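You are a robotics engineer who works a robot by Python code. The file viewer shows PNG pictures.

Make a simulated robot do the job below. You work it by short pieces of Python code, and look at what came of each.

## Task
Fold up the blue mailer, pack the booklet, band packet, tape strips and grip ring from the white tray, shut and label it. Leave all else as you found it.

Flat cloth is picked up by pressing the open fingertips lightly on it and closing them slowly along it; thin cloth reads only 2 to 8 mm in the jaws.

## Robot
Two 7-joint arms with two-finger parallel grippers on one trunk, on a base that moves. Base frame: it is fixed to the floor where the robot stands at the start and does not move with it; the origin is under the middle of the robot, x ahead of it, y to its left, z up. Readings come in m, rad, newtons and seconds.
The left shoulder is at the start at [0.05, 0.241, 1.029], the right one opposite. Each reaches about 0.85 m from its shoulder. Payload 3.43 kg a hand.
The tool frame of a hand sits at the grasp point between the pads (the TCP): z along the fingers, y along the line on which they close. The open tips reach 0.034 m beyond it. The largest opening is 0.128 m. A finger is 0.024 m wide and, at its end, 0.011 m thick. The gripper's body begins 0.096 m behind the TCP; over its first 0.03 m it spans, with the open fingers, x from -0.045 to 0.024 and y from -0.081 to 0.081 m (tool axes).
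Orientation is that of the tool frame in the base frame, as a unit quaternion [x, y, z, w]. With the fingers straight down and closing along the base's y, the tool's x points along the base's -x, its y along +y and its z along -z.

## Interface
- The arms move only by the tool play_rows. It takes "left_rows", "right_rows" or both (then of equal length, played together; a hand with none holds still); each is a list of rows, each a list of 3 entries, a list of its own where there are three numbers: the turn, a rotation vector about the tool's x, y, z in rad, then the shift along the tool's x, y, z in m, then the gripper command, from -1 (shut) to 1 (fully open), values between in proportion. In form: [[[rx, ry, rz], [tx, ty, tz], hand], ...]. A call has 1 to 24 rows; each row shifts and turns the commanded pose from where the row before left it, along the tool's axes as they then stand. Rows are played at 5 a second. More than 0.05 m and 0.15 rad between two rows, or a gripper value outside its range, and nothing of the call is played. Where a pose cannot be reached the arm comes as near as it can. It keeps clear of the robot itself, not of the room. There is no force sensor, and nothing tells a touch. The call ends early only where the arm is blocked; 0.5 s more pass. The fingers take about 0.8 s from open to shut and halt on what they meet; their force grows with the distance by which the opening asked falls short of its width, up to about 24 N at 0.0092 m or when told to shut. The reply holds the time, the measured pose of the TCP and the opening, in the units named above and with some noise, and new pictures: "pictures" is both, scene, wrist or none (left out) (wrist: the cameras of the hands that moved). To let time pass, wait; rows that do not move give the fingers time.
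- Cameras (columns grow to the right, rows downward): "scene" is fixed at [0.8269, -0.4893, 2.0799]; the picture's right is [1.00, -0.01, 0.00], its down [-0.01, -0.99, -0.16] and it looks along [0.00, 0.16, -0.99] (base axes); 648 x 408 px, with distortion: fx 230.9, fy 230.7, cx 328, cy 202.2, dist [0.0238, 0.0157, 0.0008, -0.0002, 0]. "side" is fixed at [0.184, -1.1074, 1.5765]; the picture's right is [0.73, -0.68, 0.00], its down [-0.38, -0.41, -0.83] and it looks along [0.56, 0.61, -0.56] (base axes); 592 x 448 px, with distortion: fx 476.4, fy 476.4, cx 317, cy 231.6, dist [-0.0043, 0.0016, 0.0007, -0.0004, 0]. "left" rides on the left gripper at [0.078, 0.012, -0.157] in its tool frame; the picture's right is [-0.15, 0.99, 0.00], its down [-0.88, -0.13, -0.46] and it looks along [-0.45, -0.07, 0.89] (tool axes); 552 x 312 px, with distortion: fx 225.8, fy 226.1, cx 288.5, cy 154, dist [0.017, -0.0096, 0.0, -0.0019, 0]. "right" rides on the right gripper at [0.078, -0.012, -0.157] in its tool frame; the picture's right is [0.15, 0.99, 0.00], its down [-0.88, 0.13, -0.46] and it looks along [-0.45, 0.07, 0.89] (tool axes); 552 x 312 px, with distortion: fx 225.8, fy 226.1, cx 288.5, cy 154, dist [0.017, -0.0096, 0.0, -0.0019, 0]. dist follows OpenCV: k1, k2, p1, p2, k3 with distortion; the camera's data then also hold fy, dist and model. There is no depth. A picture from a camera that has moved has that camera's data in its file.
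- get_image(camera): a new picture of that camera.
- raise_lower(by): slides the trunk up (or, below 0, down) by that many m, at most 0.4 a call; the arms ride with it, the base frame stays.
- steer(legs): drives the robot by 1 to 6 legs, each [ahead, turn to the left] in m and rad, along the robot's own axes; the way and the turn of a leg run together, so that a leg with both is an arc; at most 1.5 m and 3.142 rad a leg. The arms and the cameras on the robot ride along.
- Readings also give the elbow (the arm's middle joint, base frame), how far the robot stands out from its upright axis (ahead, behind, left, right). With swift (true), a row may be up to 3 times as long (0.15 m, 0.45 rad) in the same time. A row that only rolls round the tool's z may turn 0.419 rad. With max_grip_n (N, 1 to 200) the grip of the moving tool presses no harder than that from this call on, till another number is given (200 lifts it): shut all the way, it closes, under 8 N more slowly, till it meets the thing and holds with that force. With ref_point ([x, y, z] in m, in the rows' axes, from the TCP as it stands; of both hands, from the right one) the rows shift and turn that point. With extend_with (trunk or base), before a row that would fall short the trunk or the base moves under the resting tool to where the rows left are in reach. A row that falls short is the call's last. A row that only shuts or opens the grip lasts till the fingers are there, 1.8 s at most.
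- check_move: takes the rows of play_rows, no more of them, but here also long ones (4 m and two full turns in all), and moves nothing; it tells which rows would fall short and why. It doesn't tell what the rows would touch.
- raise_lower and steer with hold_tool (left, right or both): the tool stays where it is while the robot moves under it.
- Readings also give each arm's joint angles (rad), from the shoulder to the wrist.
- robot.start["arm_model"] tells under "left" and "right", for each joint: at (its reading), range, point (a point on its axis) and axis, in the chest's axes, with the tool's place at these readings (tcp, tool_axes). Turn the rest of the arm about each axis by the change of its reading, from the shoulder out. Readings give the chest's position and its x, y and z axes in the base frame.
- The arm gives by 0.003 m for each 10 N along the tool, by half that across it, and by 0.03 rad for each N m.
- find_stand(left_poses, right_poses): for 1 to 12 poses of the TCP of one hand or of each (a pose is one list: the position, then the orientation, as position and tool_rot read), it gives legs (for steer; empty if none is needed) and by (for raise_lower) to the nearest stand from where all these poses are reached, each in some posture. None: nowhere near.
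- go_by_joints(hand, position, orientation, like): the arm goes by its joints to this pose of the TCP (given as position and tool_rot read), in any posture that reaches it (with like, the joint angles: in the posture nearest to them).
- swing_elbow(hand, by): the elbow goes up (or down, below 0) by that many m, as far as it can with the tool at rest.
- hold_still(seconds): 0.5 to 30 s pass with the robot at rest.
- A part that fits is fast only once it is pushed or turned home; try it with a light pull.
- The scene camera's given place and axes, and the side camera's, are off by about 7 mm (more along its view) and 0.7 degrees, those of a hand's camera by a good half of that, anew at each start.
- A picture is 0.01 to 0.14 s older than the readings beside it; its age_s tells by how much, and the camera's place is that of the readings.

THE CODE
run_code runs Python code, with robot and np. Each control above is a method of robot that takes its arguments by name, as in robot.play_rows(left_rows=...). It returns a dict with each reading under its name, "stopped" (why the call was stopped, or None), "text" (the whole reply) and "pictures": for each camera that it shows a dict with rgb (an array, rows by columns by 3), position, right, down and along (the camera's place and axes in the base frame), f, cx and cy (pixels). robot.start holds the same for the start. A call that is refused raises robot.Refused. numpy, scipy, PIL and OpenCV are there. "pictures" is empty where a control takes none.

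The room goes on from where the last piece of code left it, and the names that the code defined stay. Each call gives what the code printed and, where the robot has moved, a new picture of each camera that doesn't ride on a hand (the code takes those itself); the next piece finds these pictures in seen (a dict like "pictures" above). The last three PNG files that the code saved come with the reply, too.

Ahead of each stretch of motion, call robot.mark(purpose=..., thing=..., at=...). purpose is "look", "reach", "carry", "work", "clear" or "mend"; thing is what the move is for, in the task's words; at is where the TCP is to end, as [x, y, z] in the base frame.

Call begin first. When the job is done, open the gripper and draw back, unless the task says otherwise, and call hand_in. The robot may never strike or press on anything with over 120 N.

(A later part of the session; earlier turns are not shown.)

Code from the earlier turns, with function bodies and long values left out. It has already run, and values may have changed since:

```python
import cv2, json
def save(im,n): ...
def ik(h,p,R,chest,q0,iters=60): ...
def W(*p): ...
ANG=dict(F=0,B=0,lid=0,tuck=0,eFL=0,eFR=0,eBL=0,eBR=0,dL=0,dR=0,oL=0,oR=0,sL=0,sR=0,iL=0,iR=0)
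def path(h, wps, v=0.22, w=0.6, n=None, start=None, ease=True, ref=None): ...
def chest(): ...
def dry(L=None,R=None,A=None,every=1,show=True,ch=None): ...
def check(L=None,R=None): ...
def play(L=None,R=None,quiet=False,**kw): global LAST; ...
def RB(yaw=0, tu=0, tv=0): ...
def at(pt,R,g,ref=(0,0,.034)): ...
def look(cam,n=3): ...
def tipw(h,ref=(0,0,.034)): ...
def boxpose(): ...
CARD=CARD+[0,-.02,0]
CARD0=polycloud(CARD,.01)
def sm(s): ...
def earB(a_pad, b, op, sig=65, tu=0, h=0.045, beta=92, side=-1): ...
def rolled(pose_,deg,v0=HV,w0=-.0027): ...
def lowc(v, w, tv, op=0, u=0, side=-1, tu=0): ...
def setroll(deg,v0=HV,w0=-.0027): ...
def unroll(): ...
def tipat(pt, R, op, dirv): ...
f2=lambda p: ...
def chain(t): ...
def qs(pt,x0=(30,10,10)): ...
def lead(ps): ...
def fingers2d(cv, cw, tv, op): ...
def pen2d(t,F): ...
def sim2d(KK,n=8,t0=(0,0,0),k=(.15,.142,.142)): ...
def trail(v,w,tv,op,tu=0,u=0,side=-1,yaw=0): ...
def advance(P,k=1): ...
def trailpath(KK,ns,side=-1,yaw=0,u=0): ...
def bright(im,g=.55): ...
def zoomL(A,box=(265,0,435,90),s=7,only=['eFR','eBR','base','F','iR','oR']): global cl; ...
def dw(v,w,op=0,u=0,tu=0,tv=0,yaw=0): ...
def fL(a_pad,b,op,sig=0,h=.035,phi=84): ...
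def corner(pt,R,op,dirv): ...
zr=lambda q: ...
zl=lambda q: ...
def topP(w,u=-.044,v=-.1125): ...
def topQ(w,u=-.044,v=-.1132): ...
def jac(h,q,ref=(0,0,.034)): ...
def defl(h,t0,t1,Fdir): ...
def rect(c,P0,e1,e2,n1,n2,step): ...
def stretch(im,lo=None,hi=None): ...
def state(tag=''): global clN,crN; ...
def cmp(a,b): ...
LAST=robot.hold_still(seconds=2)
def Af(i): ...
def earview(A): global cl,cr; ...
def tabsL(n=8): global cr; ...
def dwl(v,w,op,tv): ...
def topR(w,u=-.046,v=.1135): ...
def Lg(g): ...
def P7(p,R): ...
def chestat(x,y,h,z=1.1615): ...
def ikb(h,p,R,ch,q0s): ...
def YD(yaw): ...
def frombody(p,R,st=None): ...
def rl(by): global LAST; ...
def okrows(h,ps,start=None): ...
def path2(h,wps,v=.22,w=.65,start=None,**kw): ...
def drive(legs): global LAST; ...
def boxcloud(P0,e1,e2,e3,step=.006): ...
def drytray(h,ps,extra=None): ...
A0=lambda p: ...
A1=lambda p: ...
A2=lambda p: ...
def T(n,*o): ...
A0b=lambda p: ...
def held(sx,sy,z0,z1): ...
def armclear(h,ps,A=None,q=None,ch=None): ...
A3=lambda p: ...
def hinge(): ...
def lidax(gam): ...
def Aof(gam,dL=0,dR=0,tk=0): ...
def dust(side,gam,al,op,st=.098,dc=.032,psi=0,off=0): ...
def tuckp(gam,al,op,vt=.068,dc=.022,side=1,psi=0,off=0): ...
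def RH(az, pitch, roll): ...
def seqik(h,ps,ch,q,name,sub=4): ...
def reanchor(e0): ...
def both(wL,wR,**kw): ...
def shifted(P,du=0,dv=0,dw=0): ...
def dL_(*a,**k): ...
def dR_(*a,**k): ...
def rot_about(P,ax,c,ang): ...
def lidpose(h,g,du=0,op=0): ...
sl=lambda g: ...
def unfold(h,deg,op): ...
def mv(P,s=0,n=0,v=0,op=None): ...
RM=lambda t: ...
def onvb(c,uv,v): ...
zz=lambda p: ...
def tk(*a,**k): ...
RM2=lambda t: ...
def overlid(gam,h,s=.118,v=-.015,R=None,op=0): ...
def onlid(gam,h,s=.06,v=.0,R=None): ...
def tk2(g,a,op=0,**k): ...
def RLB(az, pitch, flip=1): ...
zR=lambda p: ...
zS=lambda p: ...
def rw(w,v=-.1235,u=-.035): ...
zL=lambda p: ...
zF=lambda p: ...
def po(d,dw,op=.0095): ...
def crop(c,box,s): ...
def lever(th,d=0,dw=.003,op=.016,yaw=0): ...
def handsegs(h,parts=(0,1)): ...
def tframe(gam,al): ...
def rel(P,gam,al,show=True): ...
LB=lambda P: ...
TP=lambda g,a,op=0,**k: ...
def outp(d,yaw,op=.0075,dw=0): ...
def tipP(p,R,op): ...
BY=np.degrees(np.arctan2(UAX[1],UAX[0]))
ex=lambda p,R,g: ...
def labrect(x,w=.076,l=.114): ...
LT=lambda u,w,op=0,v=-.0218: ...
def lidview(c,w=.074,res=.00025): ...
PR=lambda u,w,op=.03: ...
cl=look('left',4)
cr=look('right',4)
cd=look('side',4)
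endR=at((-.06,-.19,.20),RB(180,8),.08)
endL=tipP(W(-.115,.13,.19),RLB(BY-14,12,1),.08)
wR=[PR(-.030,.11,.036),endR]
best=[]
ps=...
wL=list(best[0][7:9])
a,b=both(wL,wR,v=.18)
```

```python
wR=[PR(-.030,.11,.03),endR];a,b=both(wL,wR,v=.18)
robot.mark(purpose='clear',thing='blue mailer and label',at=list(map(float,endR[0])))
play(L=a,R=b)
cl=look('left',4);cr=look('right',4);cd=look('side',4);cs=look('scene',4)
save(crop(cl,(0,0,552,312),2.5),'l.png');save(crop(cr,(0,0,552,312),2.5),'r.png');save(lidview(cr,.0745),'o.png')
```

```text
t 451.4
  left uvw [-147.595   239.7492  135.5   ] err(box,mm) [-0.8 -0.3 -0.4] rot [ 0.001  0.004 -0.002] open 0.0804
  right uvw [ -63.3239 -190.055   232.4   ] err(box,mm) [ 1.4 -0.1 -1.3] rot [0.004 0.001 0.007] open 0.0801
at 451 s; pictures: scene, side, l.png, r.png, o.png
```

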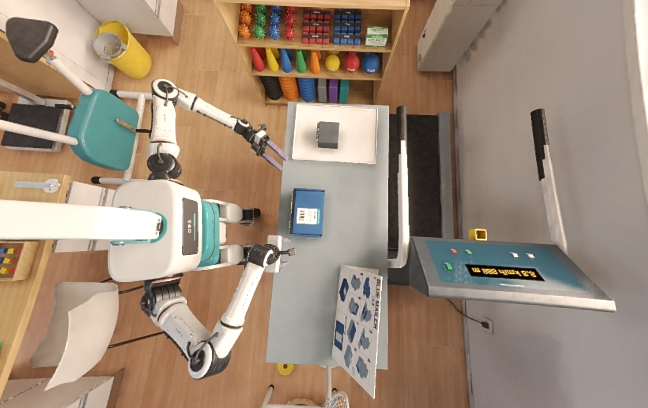

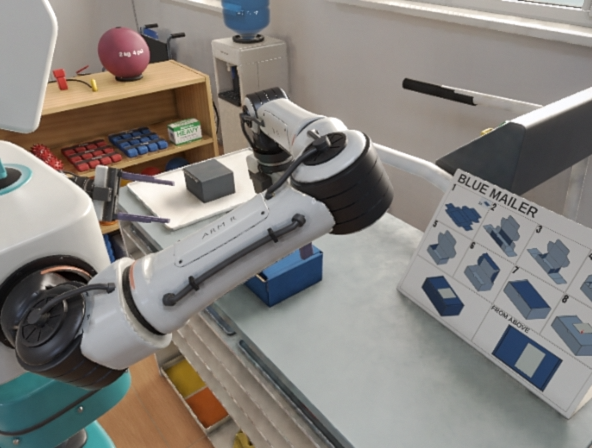

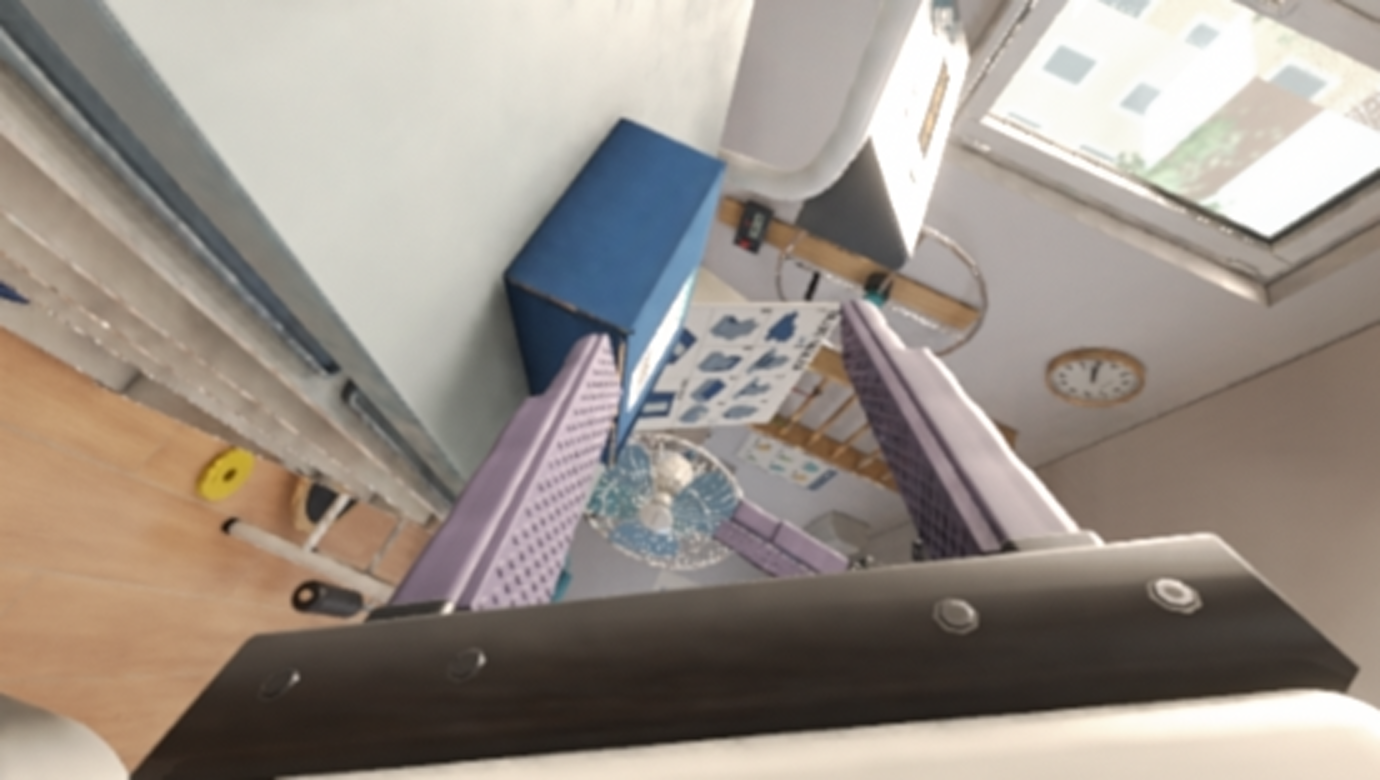

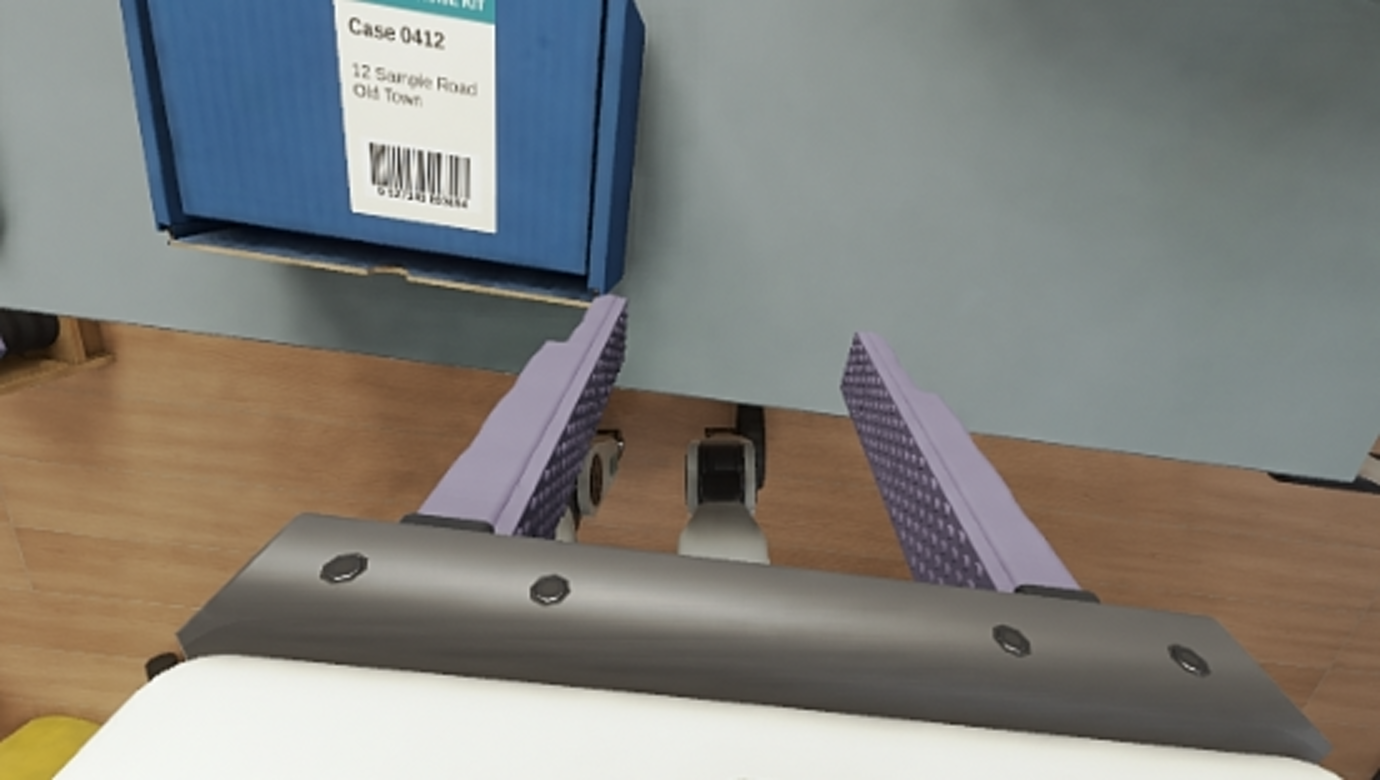

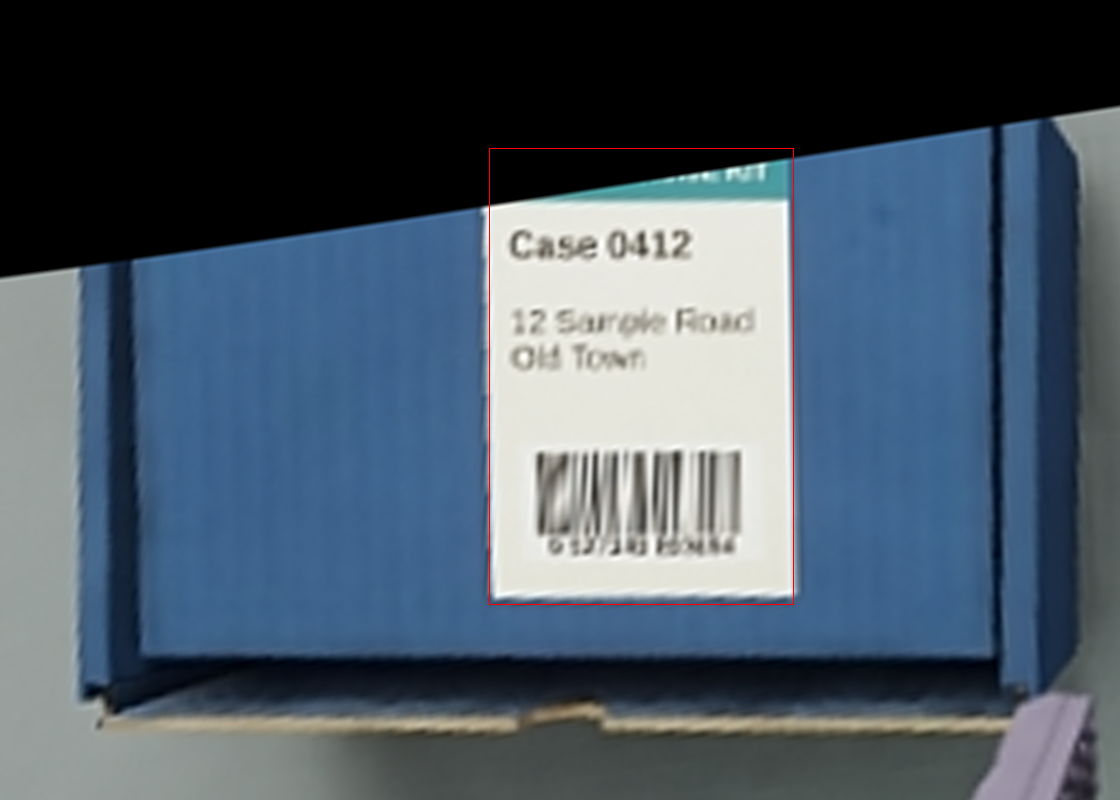

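```python
import time;time.sleep(3.5)
cs=look('scene',6);cd=look('side',4);cr2=look('right',3)
s0=robot.start['pictures']['scene'];d0=robot.start['pictures']['side']
bx=(250,90,410,408)
save(np.hstack([crop(s0,bx,4),crop(cs,bx,4)]),'s.png')
save(np.vstack([crop(d0,(100,130,592,448),2),crop(cd,(100,130,592,448),2)]),'d.png')
print('lid picture change',np.abs(cr2['rgb'][:125,40:260].astype(float)-cr['rgb'][:125,40:260]).mean())
print(CARD,CARD0)
```

```text
lid picture change 10.286739393939394
[[ 1.04  -0.635  1.12 ]
 [ 0.885 -0.618  0.858]
 [ 0.825 -1.04   0.858]
 [ 0.98  -1.06   1.12 ]] [[ 1.04   -0.635   1.12  ]
 [ 1.0371 -0.6347  1.1151]
 [ 1.0342 -0.6344  1.1101]
 ...
 [ 0.9811 -1.052   1.12  ]
 [ 0.9771 -1.0596  1.1151]
 [ 0.98   -1.06    1.12  ]]
at 451 s; pictures: s.png, d.png
```

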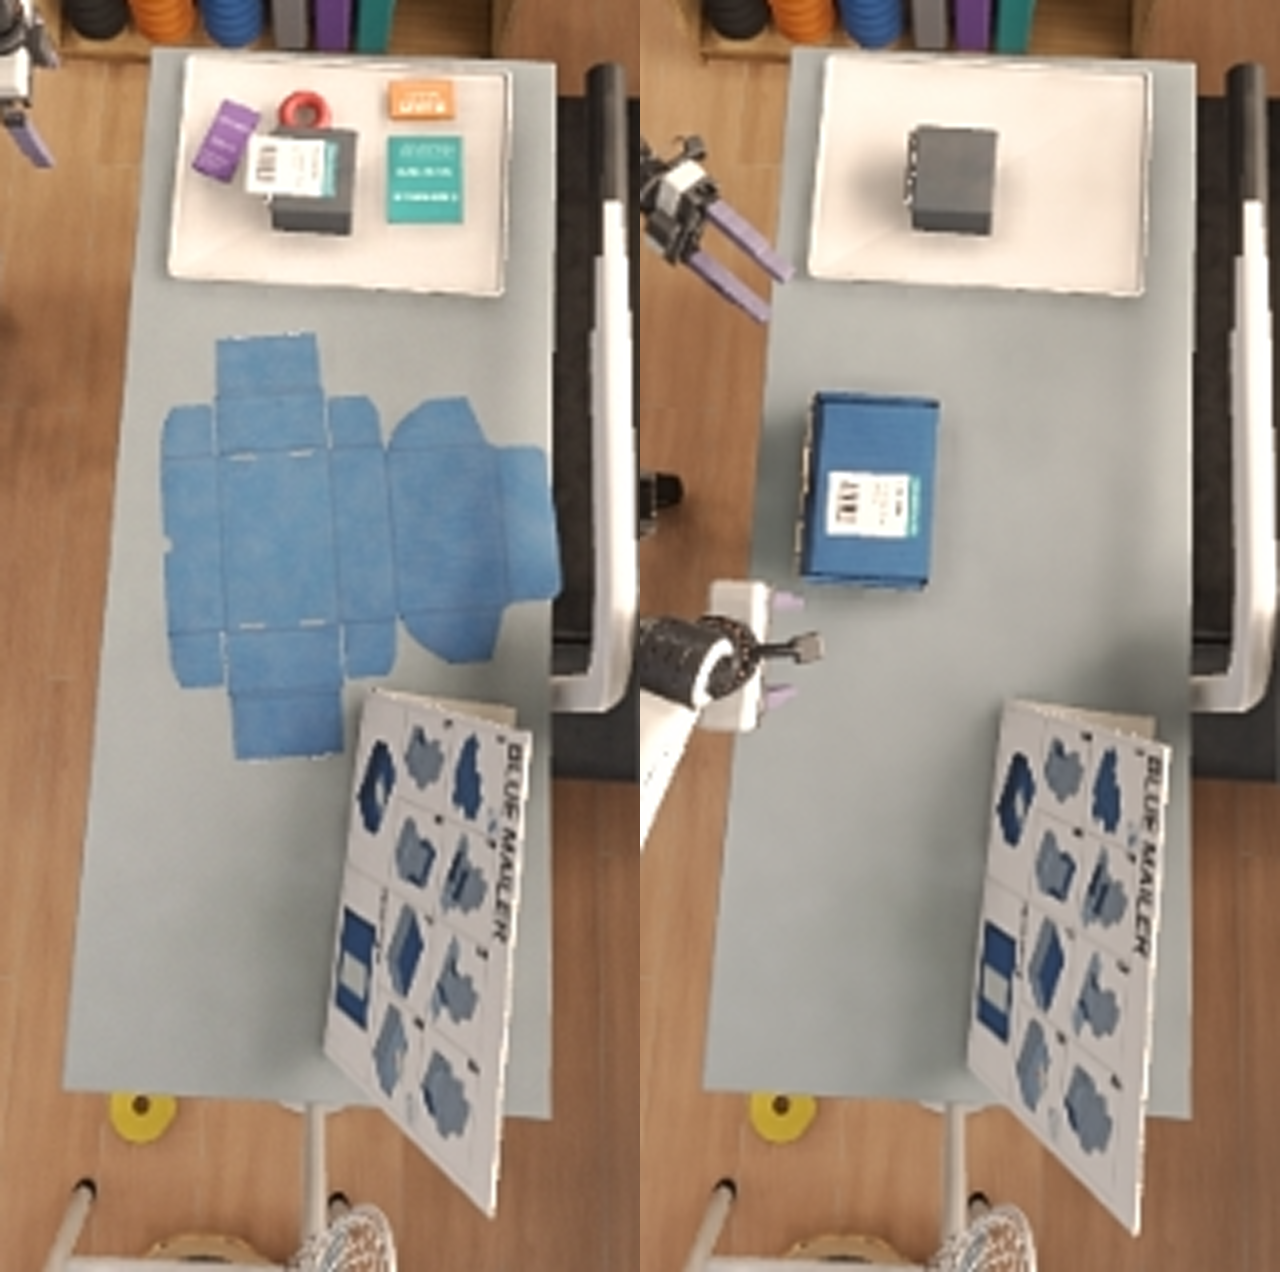

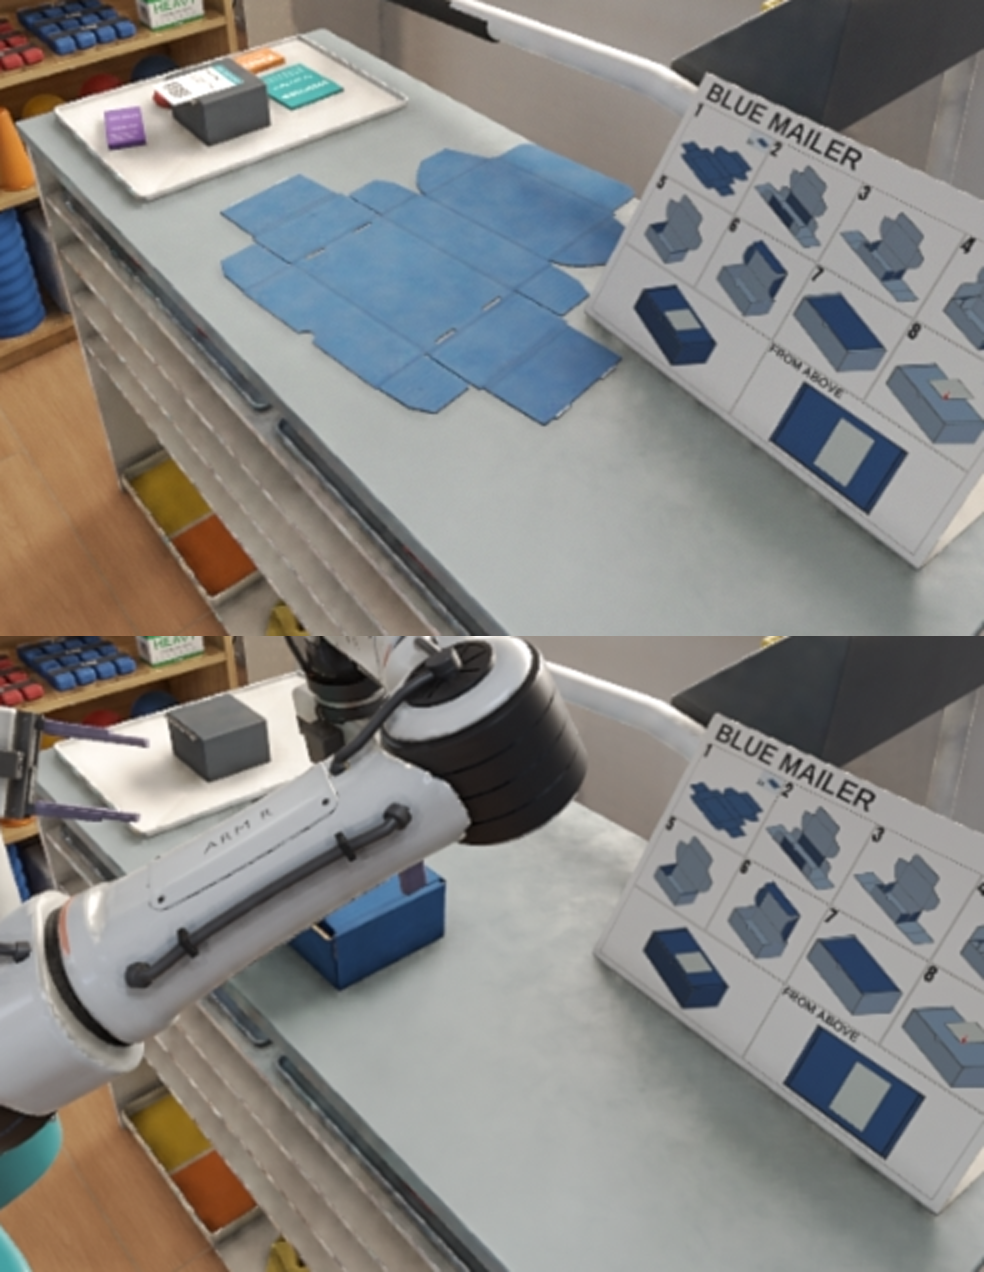

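```python
cr3=look('right',4)
save(np.vstack([crop(c,(30,0,280,135),3.5) for c in (cr,cr2,cr3)]),'r.png')
g=lambda c:cv2.cvtColor(np.ascontiguousarray(c['rgb'][:118,50:245]),cv2.COLOR_RGB2GRAY).astype(np.float32)
print([round(float(g(c).mean()),1) for c in (cr,cr2,cr3)],cv2.phaseCorrelate(g(cr),g(cr3)),np.corrcoef(g(cr).ravel(),g(cr3).ravel())[0,1])
```

```text
[118.7, 128.9, 125.5] ((0.007173213817665669, 0.00285500043342779), 0.9955397231380144) 0.999932209281757
at 451 s; pictures: r.png
```

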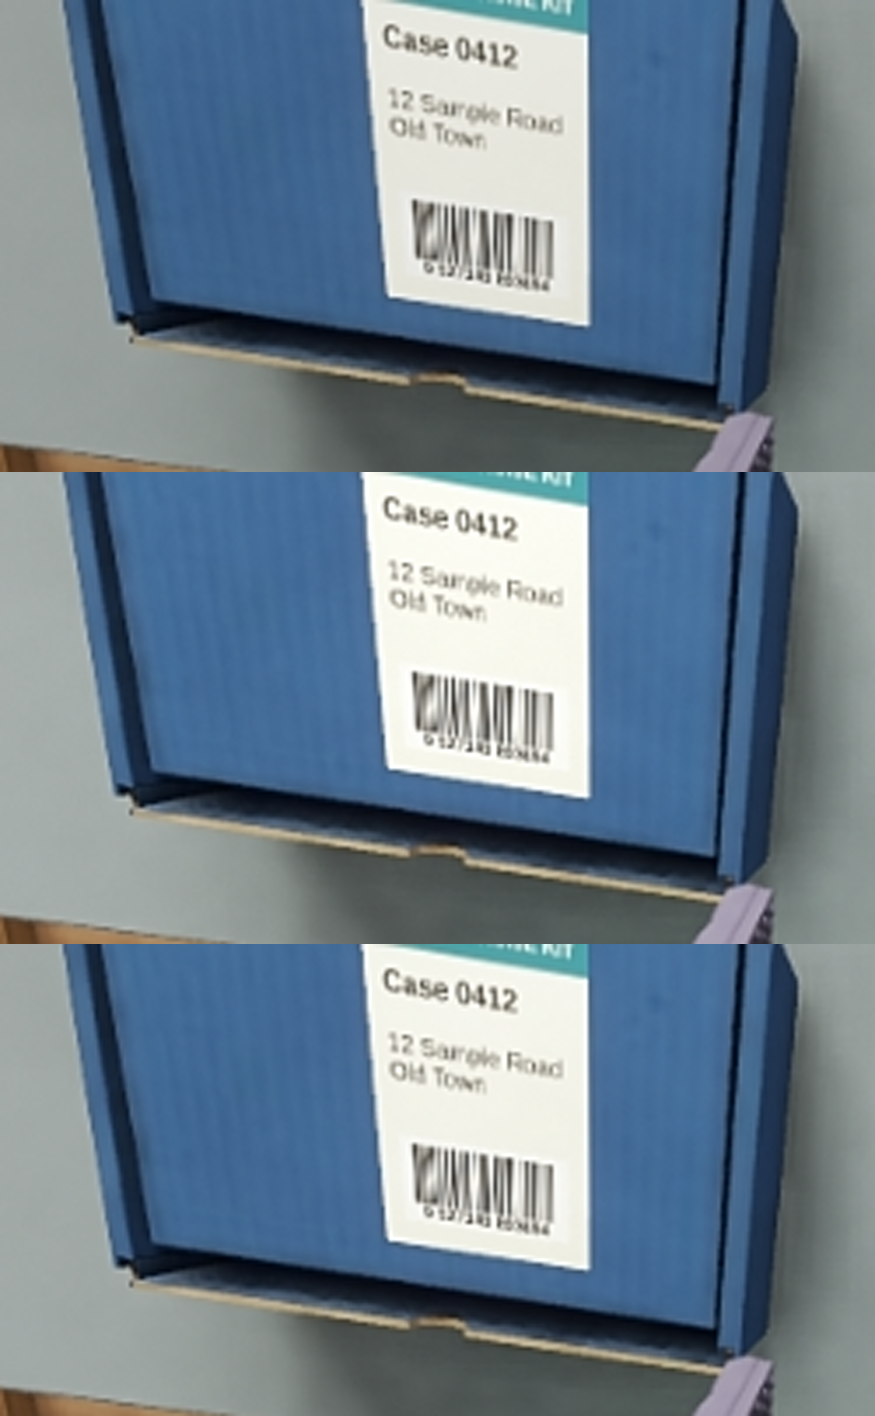

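Request:
hand_in()

```text
Handed in.
```

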